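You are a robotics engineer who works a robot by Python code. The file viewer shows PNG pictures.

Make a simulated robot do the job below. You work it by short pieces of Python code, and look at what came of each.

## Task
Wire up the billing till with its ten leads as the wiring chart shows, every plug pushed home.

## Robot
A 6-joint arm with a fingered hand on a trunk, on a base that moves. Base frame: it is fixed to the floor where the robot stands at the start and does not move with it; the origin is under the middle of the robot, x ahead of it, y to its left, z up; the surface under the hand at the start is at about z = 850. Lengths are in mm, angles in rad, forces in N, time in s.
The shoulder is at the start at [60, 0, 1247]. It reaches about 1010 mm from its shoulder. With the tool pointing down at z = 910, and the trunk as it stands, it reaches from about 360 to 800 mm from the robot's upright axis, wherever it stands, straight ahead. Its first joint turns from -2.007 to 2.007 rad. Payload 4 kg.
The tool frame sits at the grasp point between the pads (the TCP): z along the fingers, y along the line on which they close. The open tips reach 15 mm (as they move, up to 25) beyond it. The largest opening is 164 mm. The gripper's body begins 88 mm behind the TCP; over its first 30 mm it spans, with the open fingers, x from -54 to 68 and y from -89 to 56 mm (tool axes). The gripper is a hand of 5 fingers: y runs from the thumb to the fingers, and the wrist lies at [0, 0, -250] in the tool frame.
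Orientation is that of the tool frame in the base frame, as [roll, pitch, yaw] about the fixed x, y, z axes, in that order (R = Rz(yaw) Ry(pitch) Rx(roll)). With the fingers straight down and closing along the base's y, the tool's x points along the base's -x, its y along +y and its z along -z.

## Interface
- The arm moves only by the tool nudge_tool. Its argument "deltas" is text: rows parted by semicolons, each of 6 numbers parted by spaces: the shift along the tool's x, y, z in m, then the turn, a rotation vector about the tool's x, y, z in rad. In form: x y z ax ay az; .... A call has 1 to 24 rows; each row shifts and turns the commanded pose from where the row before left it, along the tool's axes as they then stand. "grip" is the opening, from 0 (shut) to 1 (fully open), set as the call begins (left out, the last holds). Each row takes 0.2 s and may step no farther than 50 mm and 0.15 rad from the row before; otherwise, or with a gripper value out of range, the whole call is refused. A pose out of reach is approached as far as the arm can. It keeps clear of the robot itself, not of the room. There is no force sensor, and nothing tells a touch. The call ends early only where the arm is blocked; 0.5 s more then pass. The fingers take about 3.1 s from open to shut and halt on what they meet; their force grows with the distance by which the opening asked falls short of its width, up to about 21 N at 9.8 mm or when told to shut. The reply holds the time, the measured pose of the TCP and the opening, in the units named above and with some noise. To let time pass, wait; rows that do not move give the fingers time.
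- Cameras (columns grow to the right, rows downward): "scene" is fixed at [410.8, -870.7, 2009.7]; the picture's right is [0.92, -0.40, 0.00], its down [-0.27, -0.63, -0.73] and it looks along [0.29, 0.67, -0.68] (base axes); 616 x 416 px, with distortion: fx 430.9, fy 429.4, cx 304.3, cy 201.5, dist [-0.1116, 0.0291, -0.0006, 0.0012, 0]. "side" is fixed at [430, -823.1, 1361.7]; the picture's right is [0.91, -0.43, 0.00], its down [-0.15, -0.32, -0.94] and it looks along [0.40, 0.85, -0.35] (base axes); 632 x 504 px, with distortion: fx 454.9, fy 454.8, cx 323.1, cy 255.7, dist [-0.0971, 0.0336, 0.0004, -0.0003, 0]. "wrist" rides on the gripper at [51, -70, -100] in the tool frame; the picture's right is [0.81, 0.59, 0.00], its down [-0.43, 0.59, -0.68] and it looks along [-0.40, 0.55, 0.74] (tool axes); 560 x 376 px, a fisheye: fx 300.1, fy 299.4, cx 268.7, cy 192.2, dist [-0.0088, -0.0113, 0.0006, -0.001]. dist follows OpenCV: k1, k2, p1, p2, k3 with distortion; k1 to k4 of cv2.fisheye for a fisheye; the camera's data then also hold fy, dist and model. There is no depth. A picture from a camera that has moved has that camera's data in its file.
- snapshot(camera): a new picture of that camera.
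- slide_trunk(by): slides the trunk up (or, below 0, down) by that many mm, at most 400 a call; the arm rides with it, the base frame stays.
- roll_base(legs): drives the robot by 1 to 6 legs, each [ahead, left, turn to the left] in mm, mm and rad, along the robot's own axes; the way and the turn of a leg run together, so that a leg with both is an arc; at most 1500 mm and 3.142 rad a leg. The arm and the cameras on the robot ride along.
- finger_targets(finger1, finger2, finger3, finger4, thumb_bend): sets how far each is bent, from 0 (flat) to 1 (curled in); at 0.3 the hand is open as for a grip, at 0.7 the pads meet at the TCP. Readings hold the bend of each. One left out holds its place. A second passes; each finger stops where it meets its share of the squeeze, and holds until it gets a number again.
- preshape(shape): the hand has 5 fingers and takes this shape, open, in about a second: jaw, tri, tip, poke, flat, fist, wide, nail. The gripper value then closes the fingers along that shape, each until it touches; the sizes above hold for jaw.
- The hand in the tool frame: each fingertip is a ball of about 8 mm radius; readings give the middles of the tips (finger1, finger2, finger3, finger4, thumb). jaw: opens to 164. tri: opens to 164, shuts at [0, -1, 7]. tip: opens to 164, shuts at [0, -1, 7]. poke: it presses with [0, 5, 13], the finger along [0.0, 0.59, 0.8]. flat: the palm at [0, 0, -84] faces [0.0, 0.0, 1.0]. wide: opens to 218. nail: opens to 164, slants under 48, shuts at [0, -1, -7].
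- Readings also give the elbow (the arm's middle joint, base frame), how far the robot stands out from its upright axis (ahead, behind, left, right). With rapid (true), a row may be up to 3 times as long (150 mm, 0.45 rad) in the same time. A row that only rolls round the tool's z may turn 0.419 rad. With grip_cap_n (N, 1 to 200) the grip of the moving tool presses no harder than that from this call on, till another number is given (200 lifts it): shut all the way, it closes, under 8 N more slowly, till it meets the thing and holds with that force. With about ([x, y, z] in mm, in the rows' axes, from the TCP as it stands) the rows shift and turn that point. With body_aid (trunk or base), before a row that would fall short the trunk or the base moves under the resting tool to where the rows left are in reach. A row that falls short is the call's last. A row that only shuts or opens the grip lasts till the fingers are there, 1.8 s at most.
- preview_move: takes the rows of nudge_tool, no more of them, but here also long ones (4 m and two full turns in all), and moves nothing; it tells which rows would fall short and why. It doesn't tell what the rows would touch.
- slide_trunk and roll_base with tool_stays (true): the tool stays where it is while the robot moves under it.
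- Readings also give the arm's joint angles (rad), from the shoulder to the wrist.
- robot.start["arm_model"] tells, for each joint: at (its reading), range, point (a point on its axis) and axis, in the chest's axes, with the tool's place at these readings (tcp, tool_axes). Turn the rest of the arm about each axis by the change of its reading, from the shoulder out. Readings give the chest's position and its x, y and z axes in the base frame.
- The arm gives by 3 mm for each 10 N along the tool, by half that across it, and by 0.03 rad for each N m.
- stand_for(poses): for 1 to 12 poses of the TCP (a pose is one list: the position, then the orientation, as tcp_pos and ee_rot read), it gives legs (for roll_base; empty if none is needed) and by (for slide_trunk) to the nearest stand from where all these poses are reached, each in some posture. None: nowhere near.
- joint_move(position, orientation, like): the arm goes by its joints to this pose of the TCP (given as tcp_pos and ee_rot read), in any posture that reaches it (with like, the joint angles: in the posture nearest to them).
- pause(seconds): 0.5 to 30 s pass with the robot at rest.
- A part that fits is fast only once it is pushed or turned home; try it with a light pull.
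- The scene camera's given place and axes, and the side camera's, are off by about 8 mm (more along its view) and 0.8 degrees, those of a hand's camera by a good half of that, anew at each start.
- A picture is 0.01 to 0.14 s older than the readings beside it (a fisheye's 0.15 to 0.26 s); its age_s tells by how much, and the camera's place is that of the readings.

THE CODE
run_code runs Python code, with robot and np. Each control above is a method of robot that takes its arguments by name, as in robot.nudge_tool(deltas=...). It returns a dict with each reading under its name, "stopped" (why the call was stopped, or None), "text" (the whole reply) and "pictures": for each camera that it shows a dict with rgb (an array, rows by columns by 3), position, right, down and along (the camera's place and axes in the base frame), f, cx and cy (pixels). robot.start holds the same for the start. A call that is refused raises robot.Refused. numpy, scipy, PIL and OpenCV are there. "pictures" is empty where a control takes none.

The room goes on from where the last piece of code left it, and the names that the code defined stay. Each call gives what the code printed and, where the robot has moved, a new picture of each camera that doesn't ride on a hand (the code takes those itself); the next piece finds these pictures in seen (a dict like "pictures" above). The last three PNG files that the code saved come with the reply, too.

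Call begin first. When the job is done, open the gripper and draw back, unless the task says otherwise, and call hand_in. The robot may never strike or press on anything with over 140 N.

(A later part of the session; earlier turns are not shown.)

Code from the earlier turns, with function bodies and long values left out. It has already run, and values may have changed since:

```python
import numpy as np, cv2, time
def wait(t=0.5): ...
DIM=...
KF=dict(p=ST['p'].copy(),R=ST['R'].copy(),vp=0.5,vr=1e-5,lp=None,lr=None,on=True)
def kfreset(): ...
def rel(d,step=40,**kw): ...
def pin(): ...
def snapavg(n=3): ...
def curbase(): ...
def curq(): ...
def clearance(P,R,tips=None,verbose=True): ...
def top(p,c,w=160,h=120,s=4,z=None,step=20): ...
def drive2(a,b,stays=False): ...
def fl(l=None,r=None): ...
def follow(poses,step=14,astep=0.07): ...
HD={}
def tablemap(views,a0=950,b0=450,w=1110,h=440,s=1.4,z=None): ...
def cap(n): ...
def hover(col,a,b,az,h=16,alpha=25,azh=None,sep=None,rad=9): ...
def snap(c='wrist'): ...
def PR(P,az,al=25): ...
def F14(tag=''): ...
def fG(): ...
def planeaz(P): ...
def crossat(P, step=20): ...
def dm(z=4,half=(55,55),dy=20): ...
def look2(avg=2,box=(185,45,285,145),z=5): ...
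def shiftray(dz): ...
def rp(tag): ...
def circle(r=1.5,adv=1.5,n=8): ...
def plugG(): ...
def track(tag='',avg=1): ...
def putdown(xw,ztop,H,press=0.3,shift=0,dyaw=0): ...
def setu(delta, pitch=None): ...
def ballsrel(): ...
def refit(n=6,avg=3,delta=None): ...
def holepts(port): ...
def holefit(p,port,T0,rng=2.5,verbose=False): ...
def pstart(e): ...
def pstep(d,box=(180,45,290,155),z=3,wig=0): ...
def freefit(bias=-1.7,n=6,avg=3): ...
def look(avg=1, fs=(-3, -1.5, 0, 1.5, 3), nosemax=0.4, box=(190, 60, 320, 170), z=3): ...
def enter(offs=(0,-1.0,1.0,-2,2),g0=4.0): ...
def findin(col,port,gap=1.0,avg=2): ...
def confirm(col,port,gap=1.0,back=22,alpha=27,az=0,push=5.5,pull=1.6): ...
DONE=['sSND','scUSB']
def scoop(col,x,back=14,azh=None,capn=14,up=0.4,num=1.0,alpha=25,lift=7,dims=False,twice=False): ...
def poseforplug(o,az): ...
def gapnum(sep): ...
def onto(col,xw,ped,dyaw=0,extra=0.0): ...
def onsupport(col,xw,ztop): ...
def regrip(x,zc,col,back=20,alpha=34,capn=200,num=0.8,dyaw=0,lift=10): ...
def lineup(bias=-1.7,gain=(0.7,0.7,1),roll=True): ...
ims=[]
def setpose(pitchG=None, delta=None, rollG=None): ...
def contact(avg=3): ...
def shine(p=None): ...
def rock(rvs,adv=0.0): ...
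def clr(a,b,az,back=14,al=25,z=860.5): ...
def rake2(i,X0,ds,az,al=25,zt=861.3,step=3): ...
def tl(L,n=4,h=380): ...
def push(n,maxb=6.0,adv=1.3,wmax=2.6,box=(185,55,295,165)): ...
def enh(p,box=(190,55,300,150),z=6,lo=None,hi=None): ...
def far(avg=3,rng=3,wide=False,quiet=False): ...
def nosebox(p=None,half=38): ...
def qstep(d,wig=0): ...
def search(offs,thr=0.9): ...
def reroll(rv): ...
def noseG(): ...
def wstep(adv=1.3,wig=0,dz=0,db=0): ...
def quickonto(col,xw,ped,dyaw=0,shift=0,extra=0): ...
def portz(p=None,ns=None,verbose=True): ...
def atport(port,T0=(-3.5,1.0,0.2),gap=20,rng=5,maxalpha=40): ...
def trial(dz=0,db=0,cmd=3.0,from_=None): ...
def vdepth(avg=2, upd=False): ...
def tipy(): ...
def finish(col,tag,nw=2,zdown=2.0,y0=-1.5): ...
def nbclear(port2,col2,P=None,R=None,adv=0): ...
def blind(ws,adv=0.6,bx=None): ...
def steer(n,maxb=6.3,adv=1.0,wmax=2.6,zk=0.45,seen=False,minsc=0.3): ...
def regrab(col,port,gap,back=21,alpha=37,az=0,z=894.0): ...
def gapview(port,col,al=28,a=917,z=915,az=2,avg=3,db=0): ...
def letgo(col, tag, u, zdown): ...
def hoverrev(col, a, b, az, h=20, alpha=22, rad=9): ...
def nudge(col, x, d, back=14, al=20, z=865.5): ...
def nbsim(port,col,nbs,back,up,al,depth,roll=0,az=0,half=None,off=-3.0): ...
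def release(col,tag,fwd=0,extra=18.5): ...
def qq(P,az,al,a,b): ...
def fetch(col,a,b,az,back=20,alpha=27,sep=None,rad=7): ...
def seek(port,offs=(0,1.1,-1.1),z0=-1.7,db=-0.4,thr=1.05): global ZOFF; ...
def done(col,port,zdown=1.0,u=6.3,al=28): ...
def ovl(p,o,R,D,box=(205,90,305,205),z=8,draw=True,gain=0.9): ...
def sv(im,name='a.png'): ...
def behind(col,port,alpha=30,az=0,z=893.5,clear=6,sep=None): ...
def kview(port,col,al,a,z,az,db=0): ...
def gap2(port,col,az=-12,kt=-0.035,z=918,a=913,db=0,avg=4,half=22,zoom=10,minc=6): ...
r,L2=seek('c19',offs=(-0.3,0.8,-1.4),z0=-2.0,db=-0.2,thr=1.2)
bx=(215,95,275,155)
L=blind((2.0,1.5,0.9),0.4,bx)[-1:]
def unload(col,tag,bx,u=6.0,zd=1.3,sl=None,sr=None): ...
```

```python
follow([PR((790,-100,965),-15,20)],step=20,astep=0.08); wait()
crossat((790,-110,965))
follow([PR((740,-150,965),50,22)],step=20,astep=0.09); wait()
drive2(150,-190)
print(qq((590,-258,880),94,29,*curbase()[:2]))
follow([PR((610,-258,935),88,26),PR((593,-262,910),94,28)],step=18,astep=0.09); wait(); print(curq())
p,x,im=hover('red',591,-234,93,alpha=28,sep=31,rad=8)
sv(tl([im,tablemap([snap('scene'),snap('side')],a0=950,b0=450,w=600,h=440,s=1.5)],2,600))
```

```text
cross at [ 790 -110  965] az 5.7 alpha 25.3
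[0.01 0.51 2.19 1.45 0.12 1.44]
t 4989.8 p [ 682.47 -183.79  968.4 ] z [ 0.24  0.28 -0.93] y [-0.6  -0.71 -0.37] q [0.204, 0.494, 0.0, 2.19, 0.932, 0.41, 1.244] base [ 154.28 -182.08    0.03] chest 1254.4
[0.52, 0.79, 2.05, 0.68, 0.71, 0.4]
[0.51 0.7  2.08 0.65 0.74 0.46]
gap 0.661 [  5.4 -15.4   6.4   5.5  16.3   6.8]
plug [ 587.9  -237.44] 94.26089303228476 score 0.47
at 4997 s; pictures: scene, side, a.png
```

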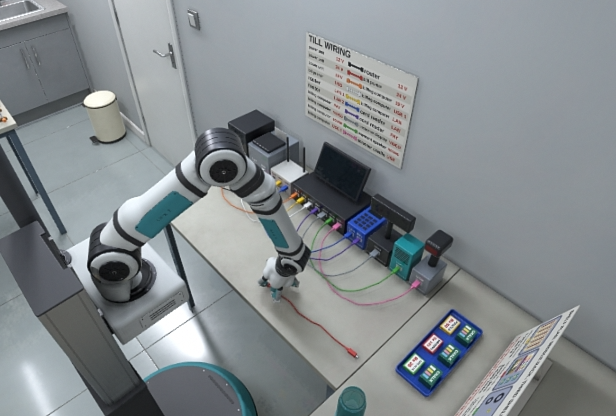

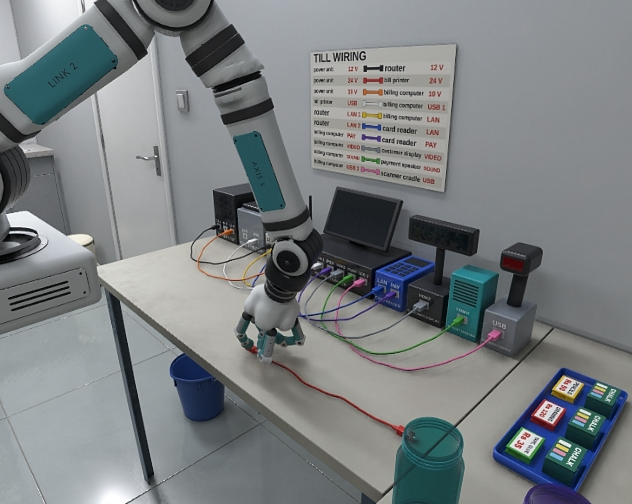

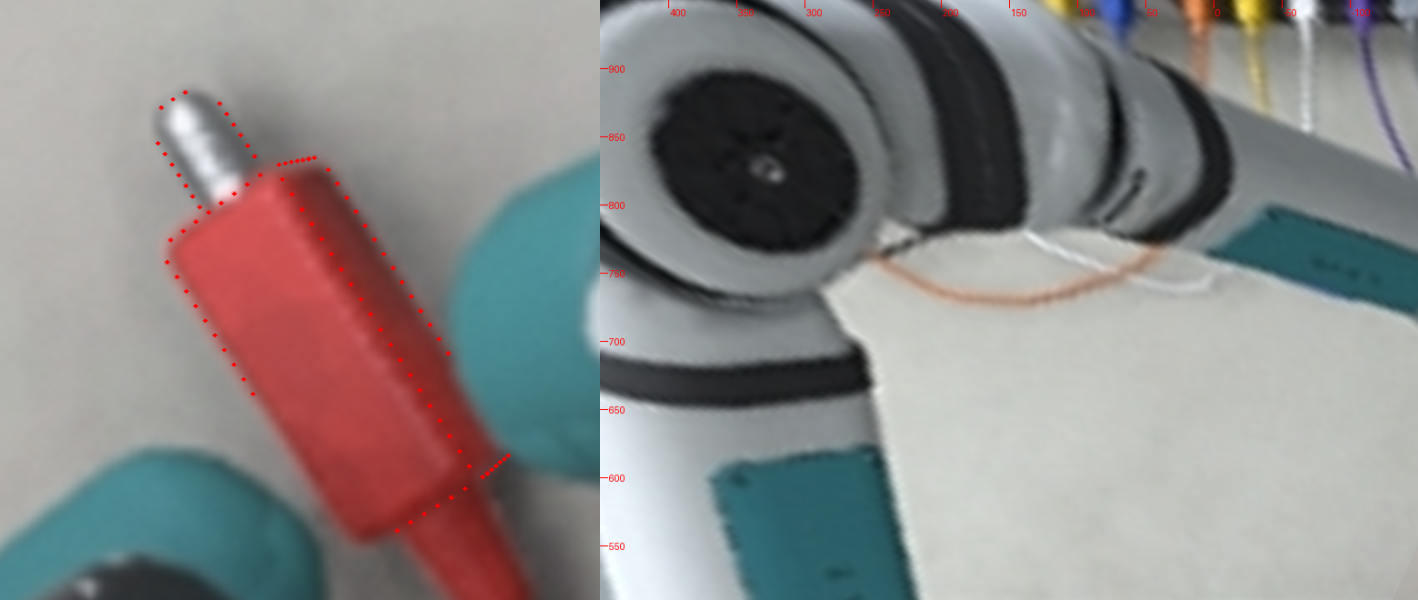

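```python
ims.clear(); im1=scoop('red',x,back=22.5,capn=200,num=0.8,twice=True,alpha=29,lift=10,up=0.2)
assert HD['score']>0.25
fp=fG()[1][1]
setpose(float(np.clip(fp+0.5,5,9)),3.4,0)
follow([PR((600,-220,895),90,29),PR((645,-20,905),88,29)],step=14); wait(); track('1')
drive2(160,170); print(pin()); track('2')
sv(tl([im1],1,400))
```

```text
touch at 860.5 read 860.6 [ 0.   1.5  0.  -2.6 -1.9 -1.2]
[  5.4 -14.1   5.8   3.5  15.6   6. ]
front centre rel pinch (f,l,u) [24.88  0.44 -4.07] roll,pitch(down+),yaw [ 0.01  3.74 -0.74]
light t5007.6 [-14.6  -3.8   6.1] [14.2 -5.1  6.9] 0.67 0.67
curl t5010.0 [-10.7  -2.5   5.2] [11.9 -2.6  5.2] 0.69 0.69
lift t5013.3 [-11.4  -2.    3.9] [12.3 -1.9  4.8] 0.7 0.69
(array([17.24,  0.74, -5.3 ]), array([-0.1,  6.5, -5.2])) balls [-21.   -3.1   3.1] sc 0.40
set (array([17.15,  0.87, -5.73]), array([ 0.1,  7. , -4.4])) balls [-21.   -2.9   3.4]
1 (array([17.  ,  0.87, -5.71]), array([ 0.2,  7. , -3.4])) sc 0.42
t 5022.3 p [648.63 322.08 907.3 ] z [ 0.02  0.48 -0.87] y [-0.03 -0.87 -0.49] q [-0.047, 0.71, 0.0, 2.098, 1.126, 0.565, 0.653] base [154.53 160.62   0.03] chest 1254.3
[648.9  329.36 904.48]
2 (array([16.96,  1.61, -5.69]), array([0.8, 7. , 1.3])) sc 0.61
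at 5022 s; pictures: scene, side, a.png
```

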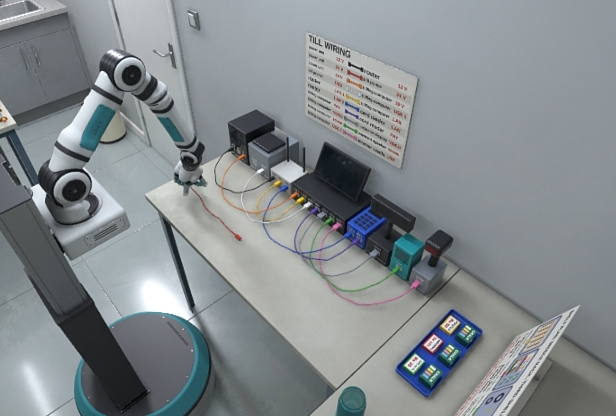

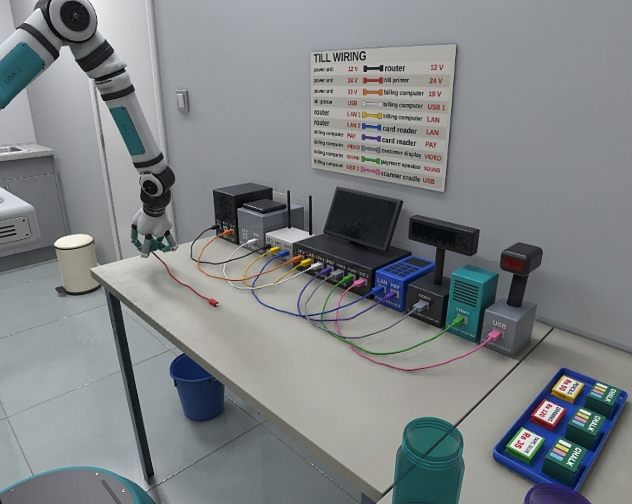

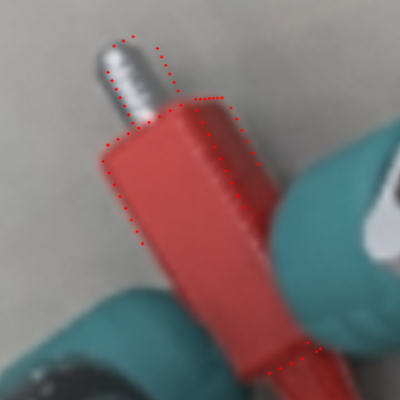

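```python
freefit(bias=0); setpose(float(np.clip(fG()[1][1]+0.3,5.5,9)),3.4,0)
print(qq((672,522,905),86,29,*curbase()[:2]))
follow([PR((672,420,905),86,29),PR((675,522,905),86,29)],step=14); wait(); track('1')
drive2(212,165); print(pin())
follow([PR((775,480,928),60,28)],step=14); wait(); track('2'); print(planeaz((790,465)))
```

```text
free (array([16.63,  1.5 , -5.39]), array([ 2.6, 12.7,  3.6])) balls [-20.9  -0.6   1.1] world [ 2.5  8.7 91.5] sc 0.72
set (array([16.89,  1.93, -6.48]), array([-0.2,  9. ,  2.3])) balls [-21.2  -1.6   3.4]
[-0.44, 0.82, 1.84, 1.16, 0.47, 1.07]
1 (array([16.9 ,  1.91, -6.48]), array([-0.2,  9. ,  2.3])) sc 0.67
t 5029.2 p [730.72 520.93 908.1 ] z [ 0.04  0.49 -0.87] y [-0.06 -0.87 -0.49] q [-0.433, 0.812, 0.0, 1.852, 1.175, 0.471, 1.04] base [212.04 170.29   0.04] chest 1254.0
[731.22 528.21 905.31]
2 (array([17.08,  2.02, -6.51]), array([-0.2,  9. ,  2.4])) sc 0.63
29.63872088450863
at 5031 s; pictures: scene, side
```

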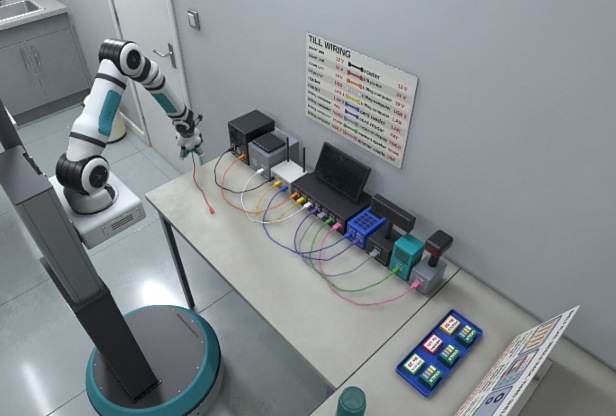

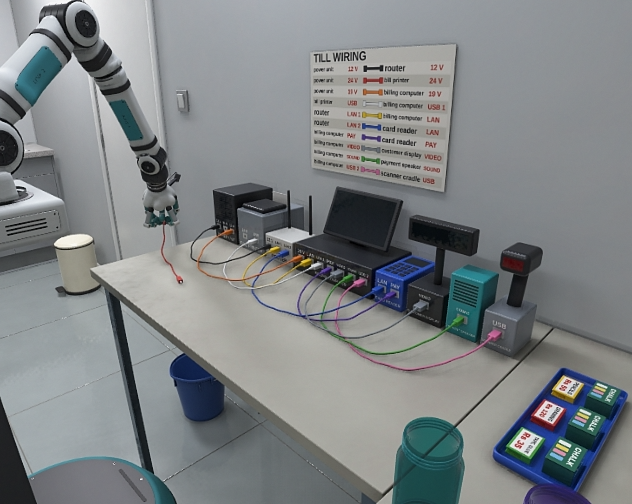

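```python
crossat((790,462,932)); track('x')
follow([PR((815,410,926),5,31),PR((835,364,920),-2,34)],step=12); wait(); track('3')
freefit(bias=0); 
setpose(float(np.clip(fG()[1][1]-1,7,10.5)),3.2,0)
ZOFF=-2.0; e=atport('pu24'); T=portz(); print(T,curq())
print(nbclear('pu19','orange',adv=32),nbclear('pu12','black',adv=32),clearance(pin()+[36,0,2],KF['R'],verbose=False))
sv(tl([HD['im'],cv2.resize(HD['p']['rgb'],None,fx=2,fy=2,interpolation=cv2.INTER_CUBIC)],2,700))
```

```text
cross at [790 462 932] az 29.3 alpha 27.0
[-0.52  0.69  1.98  1.67 -0.11  1.69]
x (array([17.11,  2.27, -6.52]), array([-0.1,  9. ,  2.5])) sc 0.57
3 (array([17.01,  2.05, -6.5 ]), array([-0.2,  9. ,  2. ])) sc 0.63
free (array([17.26,  2.99, -8.97]), array([-5.7,  7.9,  1.3])) balls [-22.1  -3.7   6.5] world [-5.9 -1.2 -0.7] sc 0.70
set (array([17.06,  1.43, -4.93]), array([-0.,  7.,  1.])) balls [-21.3  -1.6   3.2]
clear at home 3.1 [-0.34  0.87  1.8   1.34 -0.22  2.15]
far: nose-port [-19.27   0.44  -0.03] T [-4.3  0.6 -2. ] hole 0.39 edge-hole [ 0.4 -0.1] rpy [-0.1  0.   0.2] sc 0.57
port free z [[-4.3, 0.5, -1.8], [-4.4, 0.5, -1.7], [-4.4, 0.5, -1.6]]
[-4.37  0.51 -1.7 ] [-0.35  0.86  1.81  1.31 -0.21  2.19]
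(np.float64(7.7), 0) (np.float64(9.2), 3) 0.8
at 5044 s; pictures: scene, side, a.png
```

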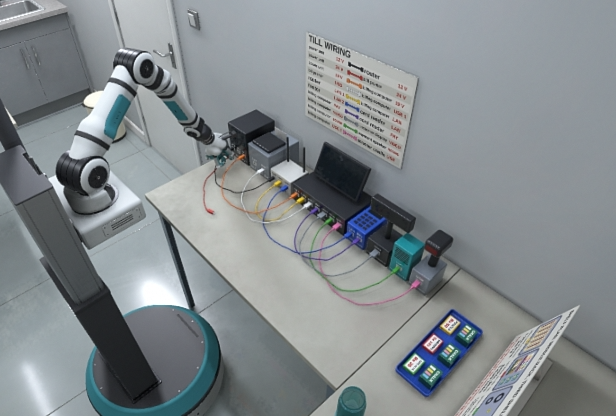

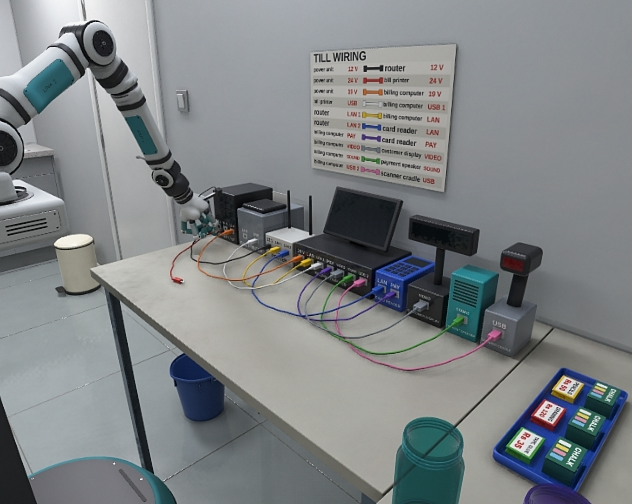

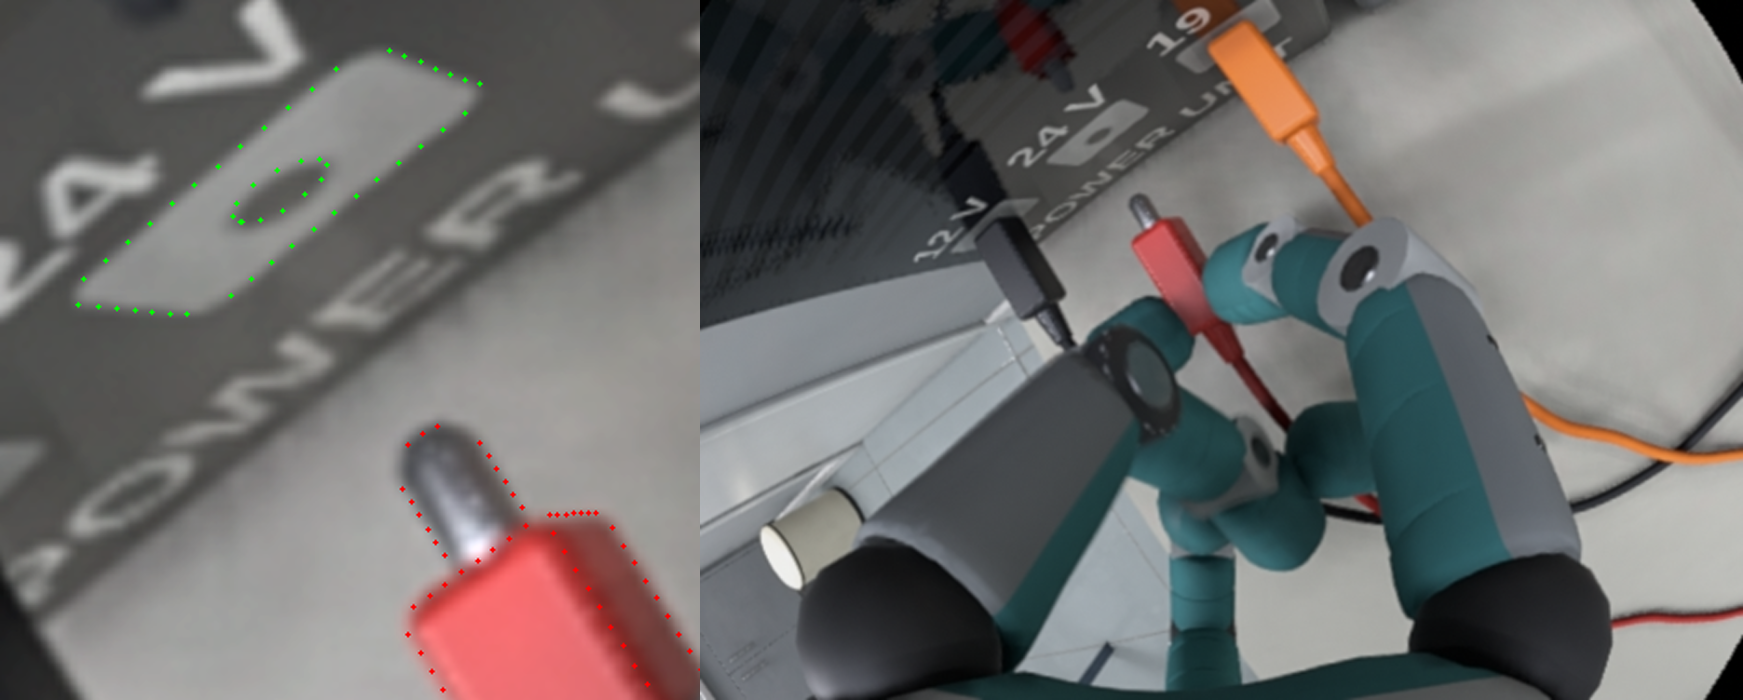

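```python
setpose(9.7,3.8,0); ZOFF=-1.8
e=atport('pu24'); print(clearance(pin()+[36,0,2],KF['R'],verbose=False))
ims.clear(); far(); r=search([(0,-0.2),(1.2,-0.6),(-1.2,0.2)],thr=1.2); print(r)
sv(tl(ims,3,550))
```

```text
set (array([16.97,  2.13, -6.55]), array([0.2, 9.7, 2.4])) balls [-21.7  -1.7   3.8]
clear at home 10.8 [-0.36  0.87  1.82  1.15 -0.27  2.37]
far: nose-port [-19.4    0.67  -0.08] T [-4.1  0.3 -1.8] hole 0.47 edge-hole [ 0.4 -0.1] rpy [-0.2  0.   0. ] sc 0.55
7.8
far: nose-port [-19.45   0.66  -0.08] T [-4.1  0.4 -1.8] hole 0.47 edge-hole [ 0.3 -0.3] rpy [-0.2  0.   0. ] sc 0.55
trial dz 0.0 db -0.2 | berr [ 0.09 -0.3 ] back 0.18 1.03 1.71 nose left 0.28 0.19 sc 0.44
trial dz 1.2 db -0.6 | berr [0.34 1.34] back 0.03 0.87 1.54 nose left 0.91 0.47 sc 0.51
trial dz -1.2 db 0.2 | berr [ 0.28 -0.37] back 0.84 2.21 9.00 nose left -0.26 -0.26 sc 0.45
None
at 5075 s; pictures: scene, side, a.png
```

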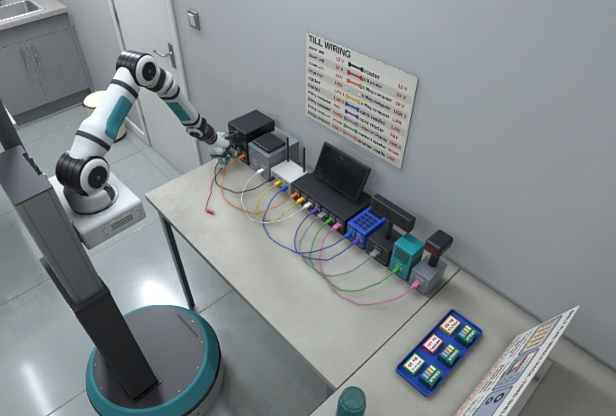

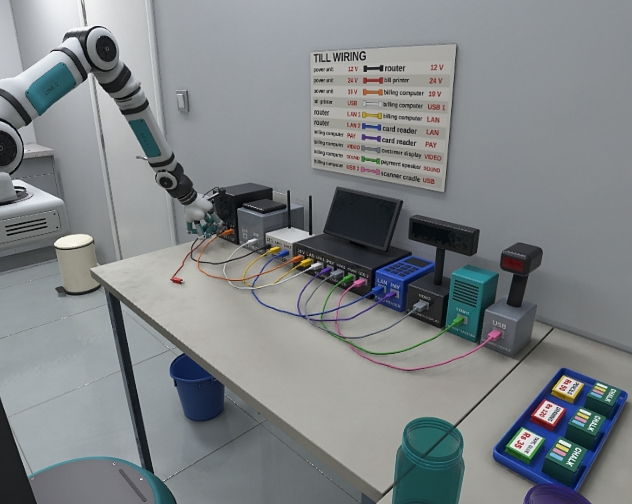

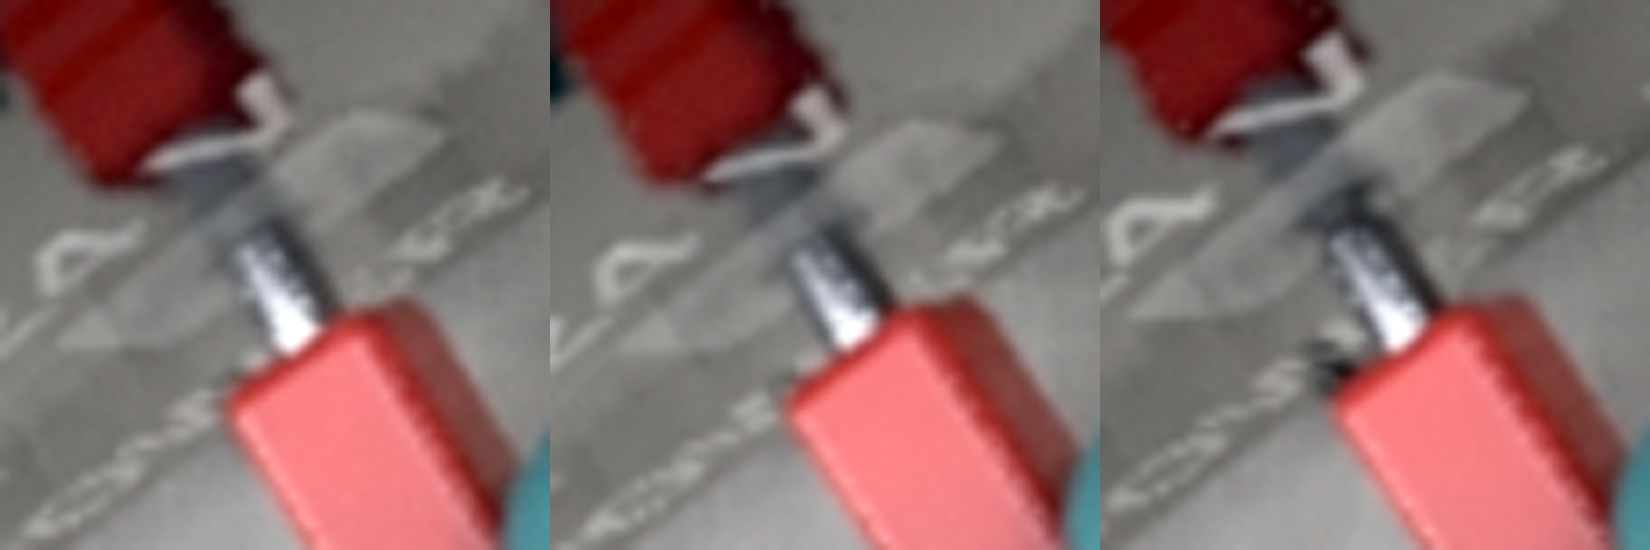

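```python
ims.clear(); b=trial(0.9,0.0)
if b<2.0: wstep(0.6,1.3,0.2,0); wstep(0.9,1.6,0.2,0)
sv(tl(ims,3,550))
```

```text
trial dz 0.9 db 0.0 | berr [-1.27 -0.23] back -0.02 0.61 1.37 nose left -0.00 -0.41 sc 0.47
cmd 3.6 back 1.53 dep 1.23 noseL 2.32 yaw 0.3 sc 0.48
cmd 4.5 back 2.01 dep 1.38 noseL 2.57 yaw 0.9 sc 0.52
at 5091 s; pictures: scene, side, a.png
```

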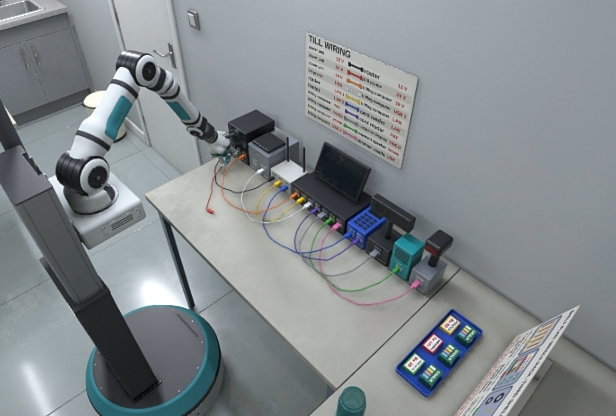

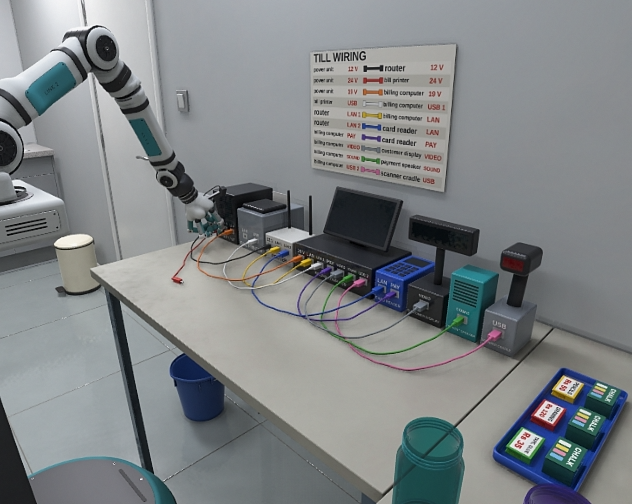

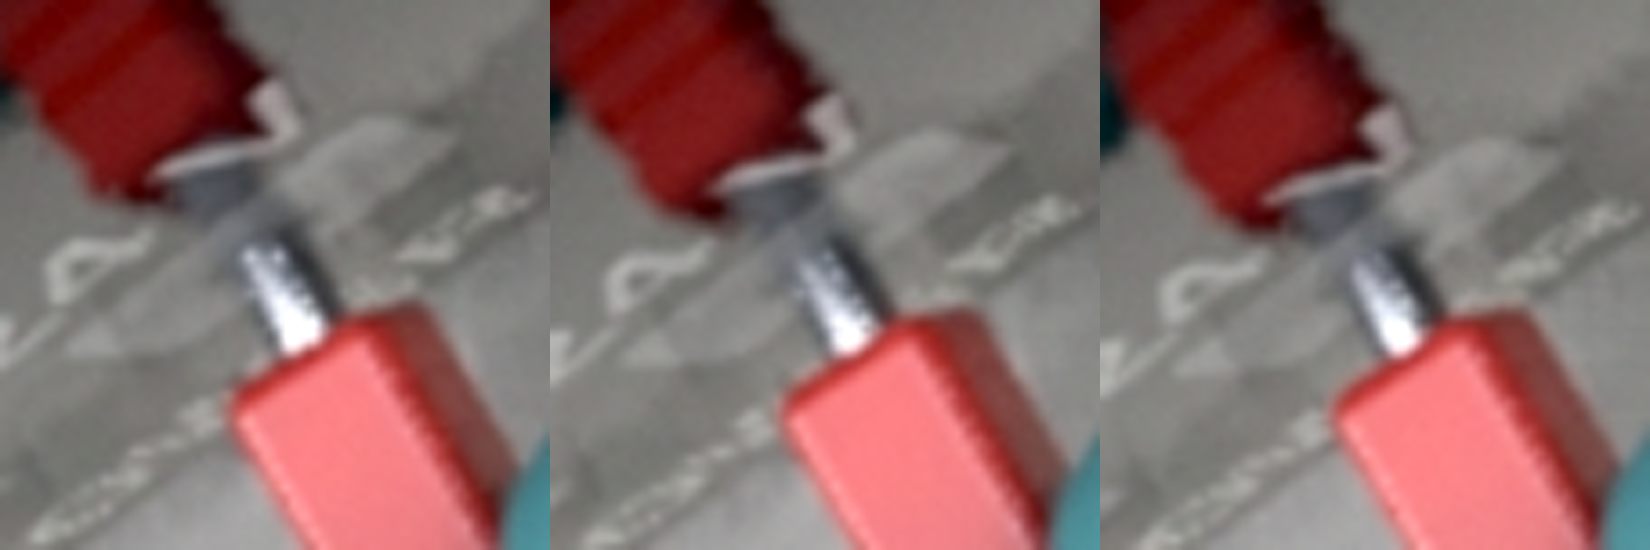

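```python
ims.clear()
r=steer(12,maxb=7.0,adv=1.2,minsc=0.22,zk=0.42,wmax=2.4)
print(nbclear('pu19','orange'),clearance(pin(),KF['R'],verbose=False))
sv(tl(ims[-7:]+[enh(HD['p'],box=(195,65,335,205),z=4)],4,450))
```

```text
cmd 5.7 back 2.20 dep 2.29 noseL 2.12 yaw 0.2 sc 0.48
cmd 6.9 back 2.76 dep 2.62 noseL 2.71 yaw 1.2 sc 0.46
cmd 8.1 back 3.25 dep 3.06 noseL 2.28 yaw 0.4 sc 0.50
cmd 9.3 back 4.15 dep 2.87 noseL 2.25 yaw 0.9 sc 0.47
cmd 10.5 back 4.82 dep 3.03 noseL 2.01 yaw 0.5 sc 0.44
cmd 11.7 back 5.56 dep 3.08 noseL 2.01 yaw 0.7 sc 0.47
cmd 12.9 back 6.11 dep 3.43 noseL 2.16 yaw 1.3 sc 0.48
cmd 14.1 back 6.28 dep 4.37 noseL 1.66 yaw -0.1 sc 0.40
cmd 14.6 back 6.28 dep 4.87 noseL 1.29 yaw -0.6 sc 0.38
cmd 15.1 back 5.85 dep 6.03 noseL 1.98 yaw 0.6 sc 0.33
cmd 16.3 back 6.18 dep 6.72 noseL 1.85 yaw 1.4 sc 0.27
cmd 17.5 back 6.97 dep 6.70 noseL 2.27 yaw 3.4 sc 0.25
 t5129.1 [-9.8  1.9  2.8] [12.   2.3  2.7] 0.71 0.7
(np.float64(10.6), 0) 9.2
at 5129 s; pictures: scene, side, a.png
```

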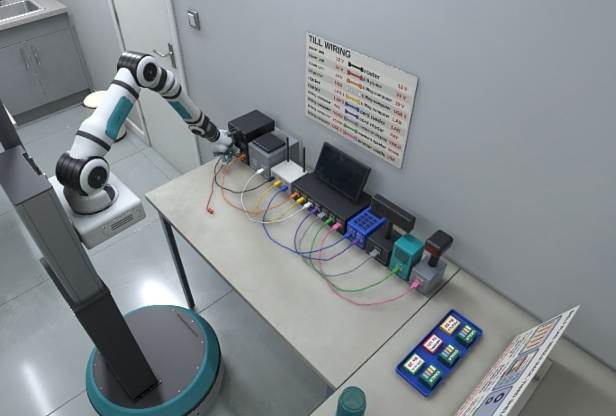

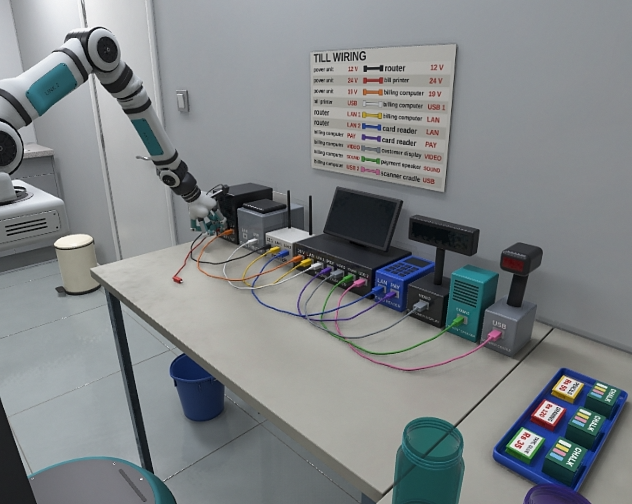

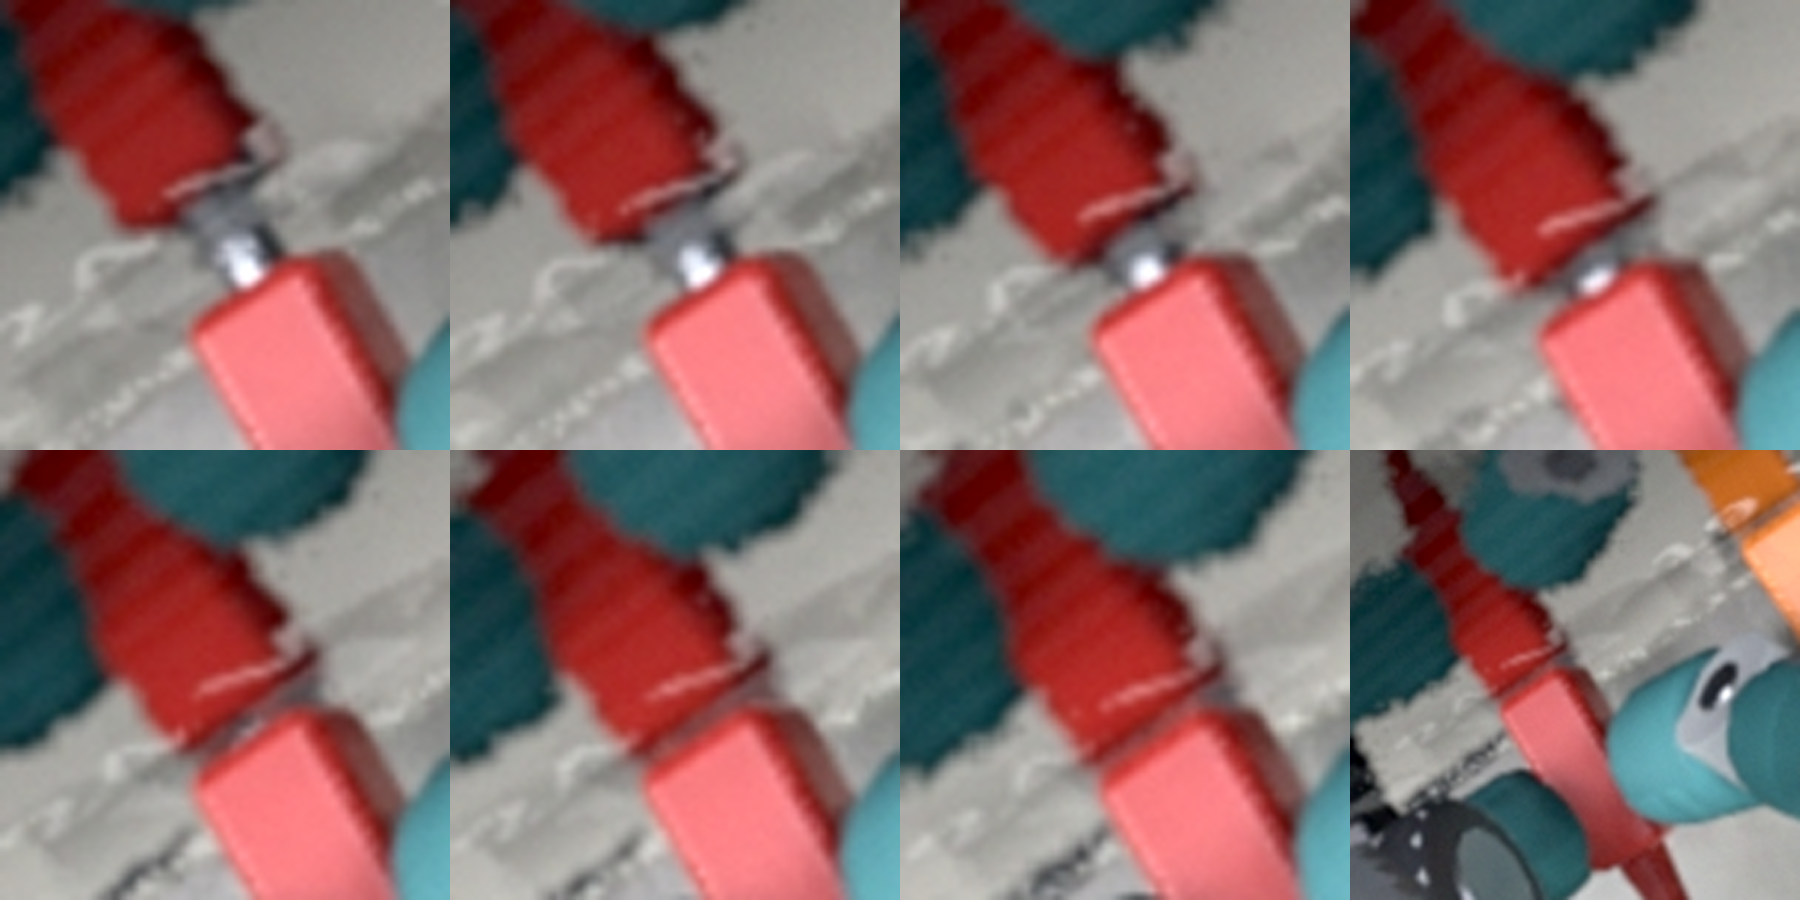

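```python
bx=(215,100,275,160)
L=blind((2.2,1.8,1.3,0.8),0.35,bx)[-1:]
L.append(unload('red','pu24',bx,6.3))
rel([0,0,8])
for port,col in (('pu24','red'),('pu12','black'),('pu19','orange')):
    L.append(gap2(port,col,az=0,z=928,a=906,kt=-0.05))
rel([-60,0,20],step=12)
sv(tl(L,3,480))
```

```text
t5141.9 [-8.7  2.3  1.7] [12.   2.3  2.7] 0.71 0.7
unl t5144.3 [-8.5 -0.6  3.5] [12.4 -1.3  4.3] 0.71 0.69
open t5146.9 [-14.7  -4.5   7.5] [15.2 -4.6  6.3] 0.66 0.66
pu24 al 20 z 928 k -0.05 clear 17; pu12 al 20 z 928 k -0.05 clear 18; pu19 al 20 z 928 k -0.04 clear 17;
at 5164 s; pictures: scene, side, a.png
```

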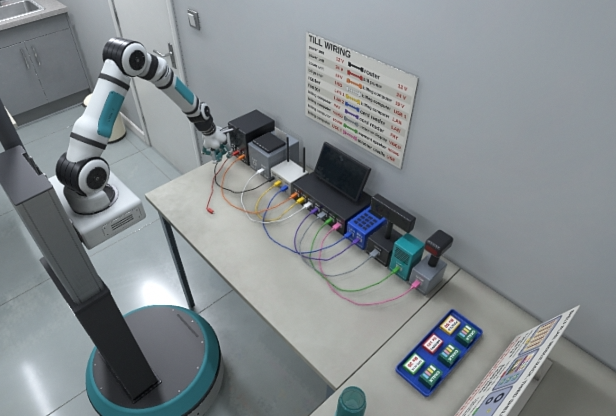

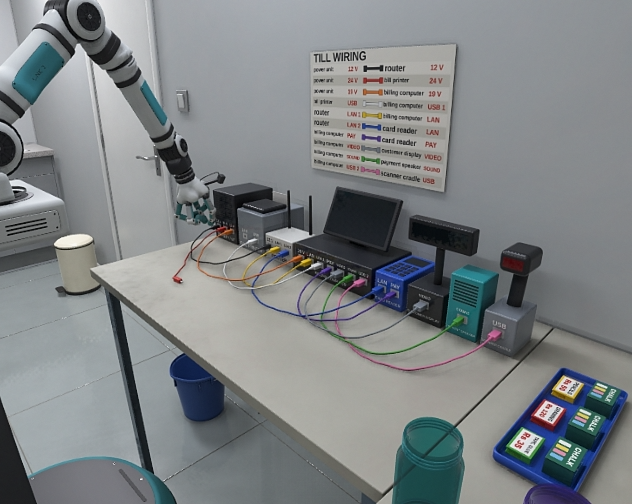

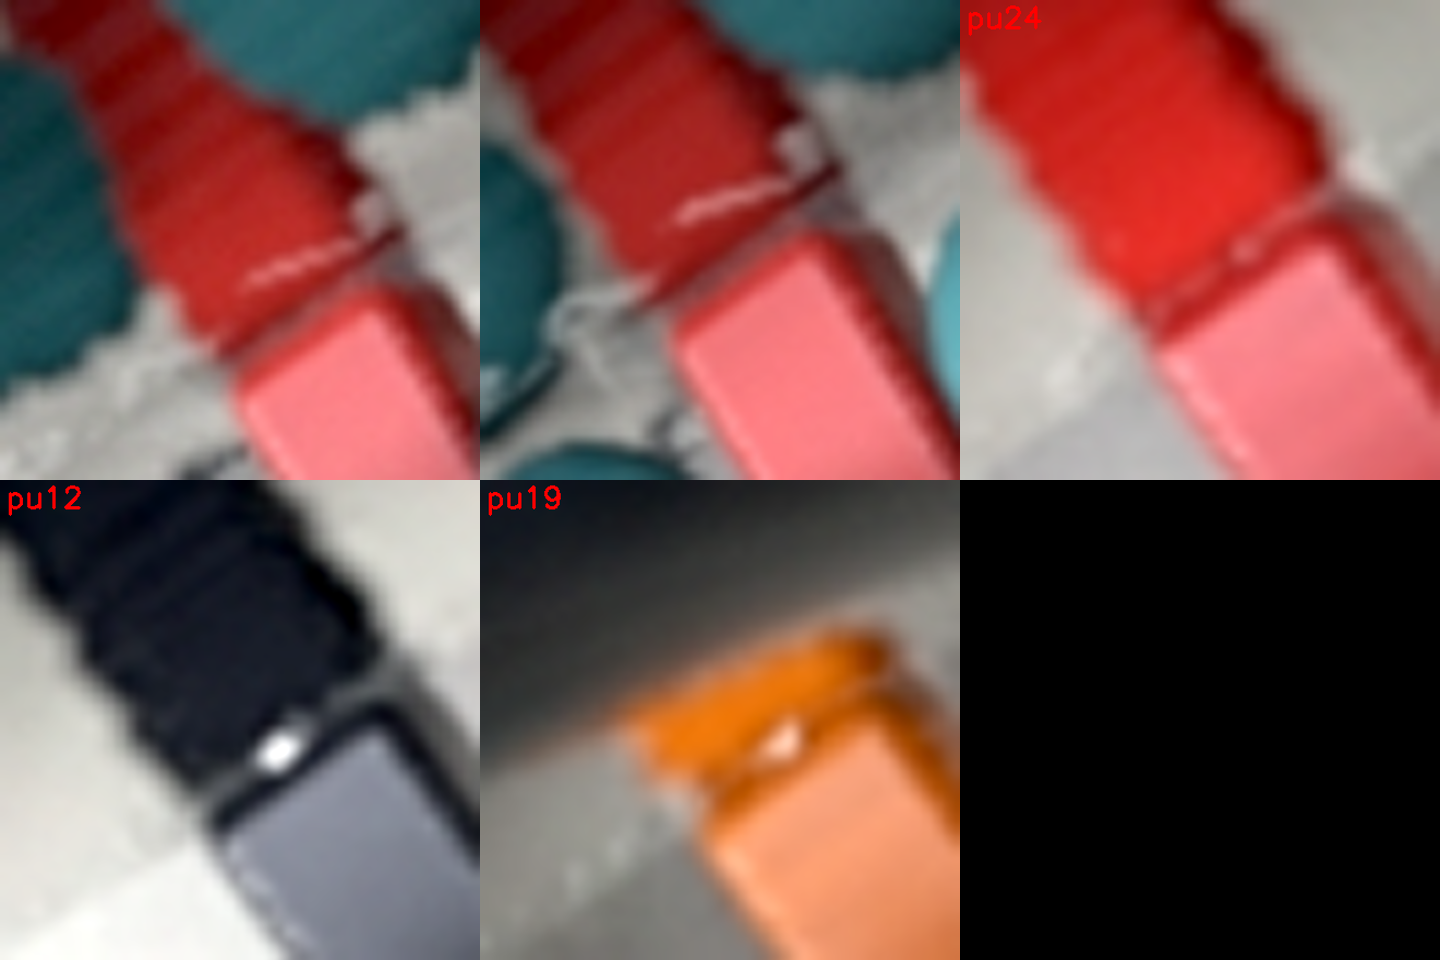

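```python
follow([PR((790,300,970),-15,15)],step=20,astep=0.09); wait()
drive2(180,140)
P=(690,250,965); print(qq(P,-75,12,*curbase()[:2]))
follow([PR(P,-75,12)],step=22,astep=0.09); wait(); p=snap()
sv(tl([top(p,(690,220),w=300,h=220,s=3),cv2.resize(p['rgb'],None,fx=2,fy=2)],2,600))
```

```text
t 5167.9 p [750.7  267.67 976.  ] z [ 0.25 -0.07 -0.96] y [-0.93  0.24 -0.26] q [-0.278, 0.545, 0.0, 2.021, 2.745, -0.377, 0.93] base [179.84 135.14   0.04] chest 1254.2
[-0.33, 0.55, 2.02, 2.78, -0.62, 1.98]
at 5171 s; pictures: scene, side, a.png
```

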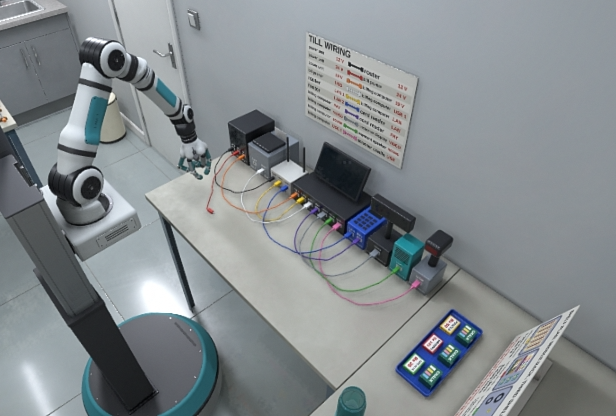

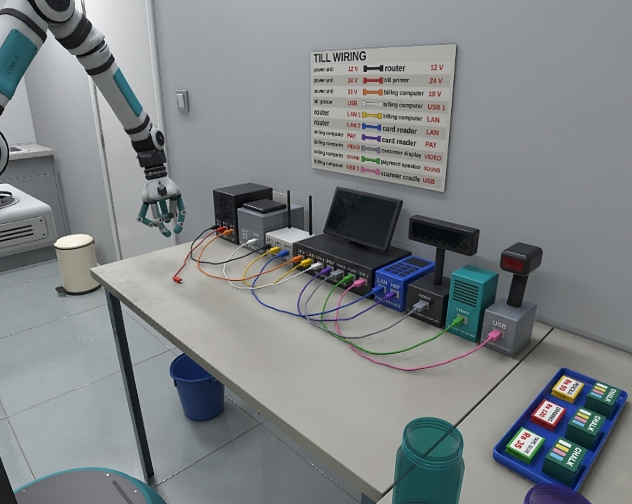

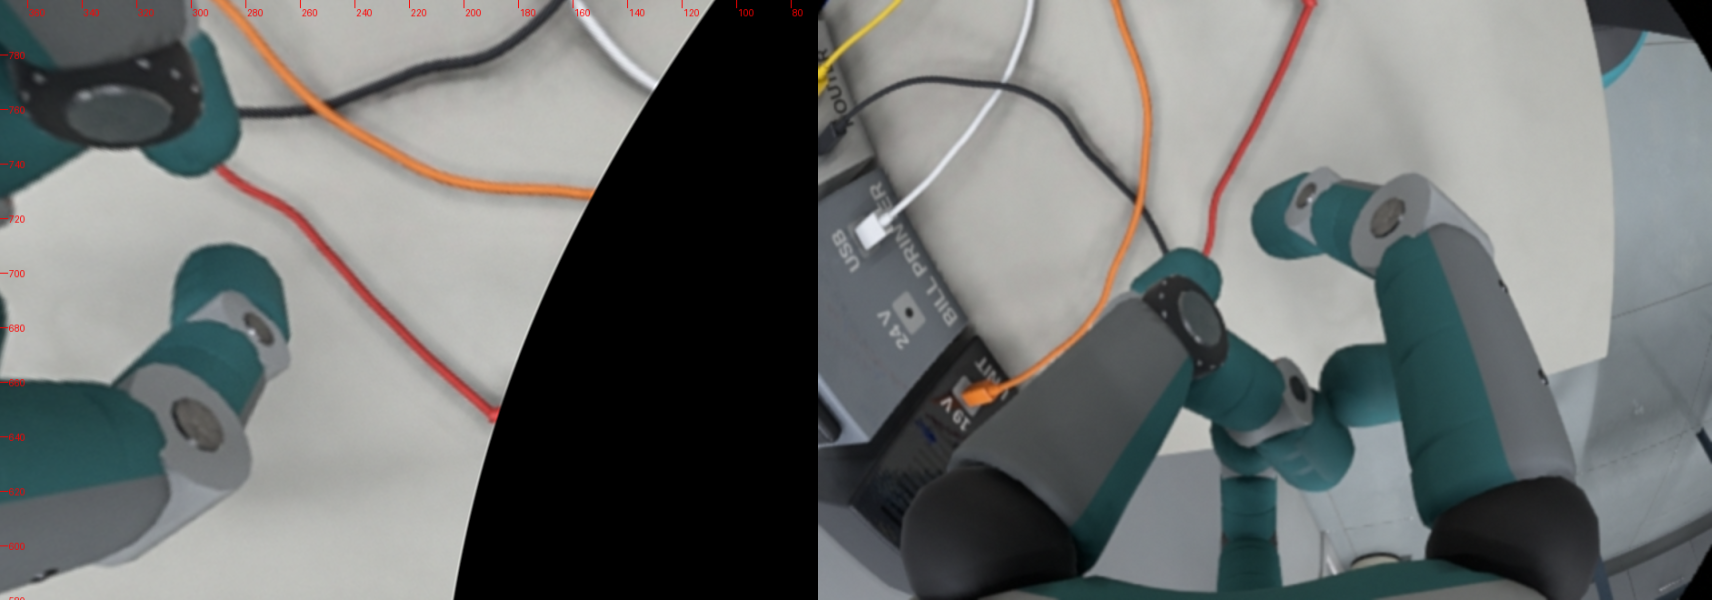

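```python
follow([PR((650,165,940),-85,15)],step=22,astep=0.09); wait(); p=snap()
sv(tl([top(p,(650,180),w=200,h=160,s=4),cv2.resize(p['rgb'],None,fx=2,fy=2)],2,600))
```

```text
at 5173 s; pictures: scene, side, a.png
```

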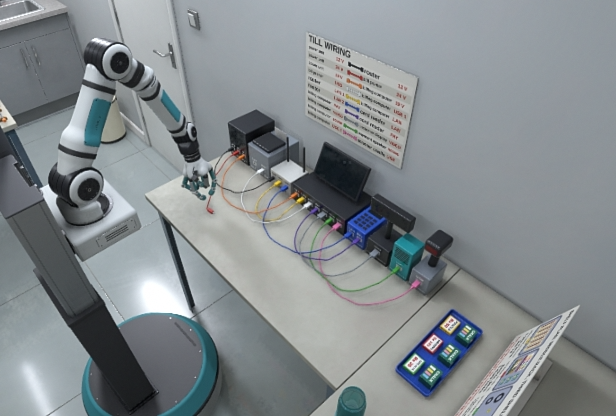

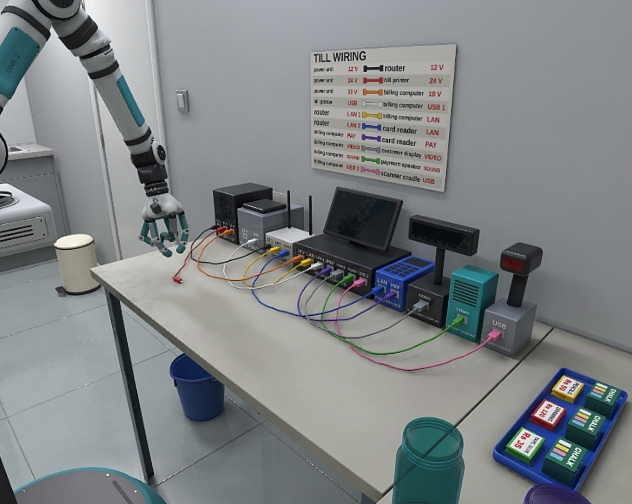

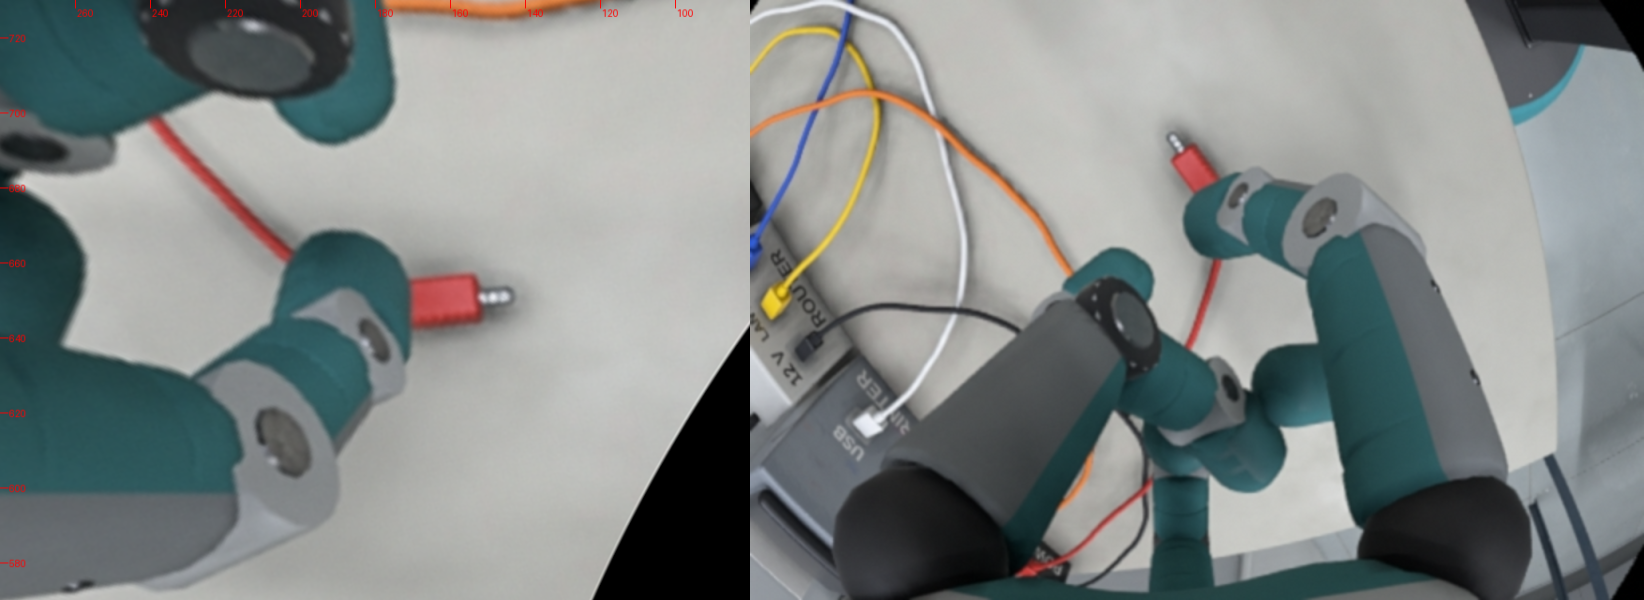

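```python
follow([PR((650,178,910),-87,25)],step=16,astep=0.09); wait()
L=fetch('red',651,152,-87,back=21.5,alpha=26)
follow([PR((670,185,905),-84,26),PR((740,215,925),-50,27)],step=14); wait(); track('1')
drive2(208,105); print(pin())
follow([PR((800,235,928),-20,28),PR((838,247,918),-3,29)],step=14); wait(); track('2')
sv(tl(L,2,400))
```

```text
gap 0.661 [  4.4 -14.5   6.5   5.3  15.9   6.3]
plug [650.57 153.03] -84.54952843032389 score 0.54
touch at 861.5 read 860.9 [-0.2 -1.5 -0.5  0.   0.   0. ]
[  5.7 -14.5   7.    5.3  15.9   6.3]
front centre rel pinch (f,l,u) [21.81 -1.05 -4.22] roll,pitch(down+),yaw [0.   1.28 0.08]
light t5187.0 [-14.2  -4.8   6.8] [12.7 -4.5  7.3] 0.67 0.67
curl t5189.4 [-12.4  -1.8   5.9] [11.  -2.1  5.1] 0.68 0.69
lift t5192.8 [-12.4  -1.8   5.9] [12.  -0.5  5.1] 0.69 0.69
(array([18.97,  0.89, -4.9 ]), array([ 0.1,  3.3, -1.8])) balls [-22.8  -1.4   2.4] sc 0.46
set (array([19.02,  1.36, -6.17]), array([ 0. ,  4. , -1.6])) balls [-23.   -1.8   3.4]
1 (array([18.99,  1.39, -6.17]), array([-0. ,  4. , -2.3])) sc 0.60
t 5198.5 p [764.54 192.07 926.1 ] z [ 0.29 -0.35 -0.89] y [-0.57  0.68 -0.45] q [-0.344, 0.682, 0.0, 2.033, 2.079, -0.517, 2.224] base [207.84 100.68   0.04] chest 1254.4
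[769.14 186.56 923.03]
2 (array([19.03,  1.44, -6.17]), array([-0. ,  4. , -1.9])) sc 0.61
at 5202 s; pictures: scene, side, a.png
```

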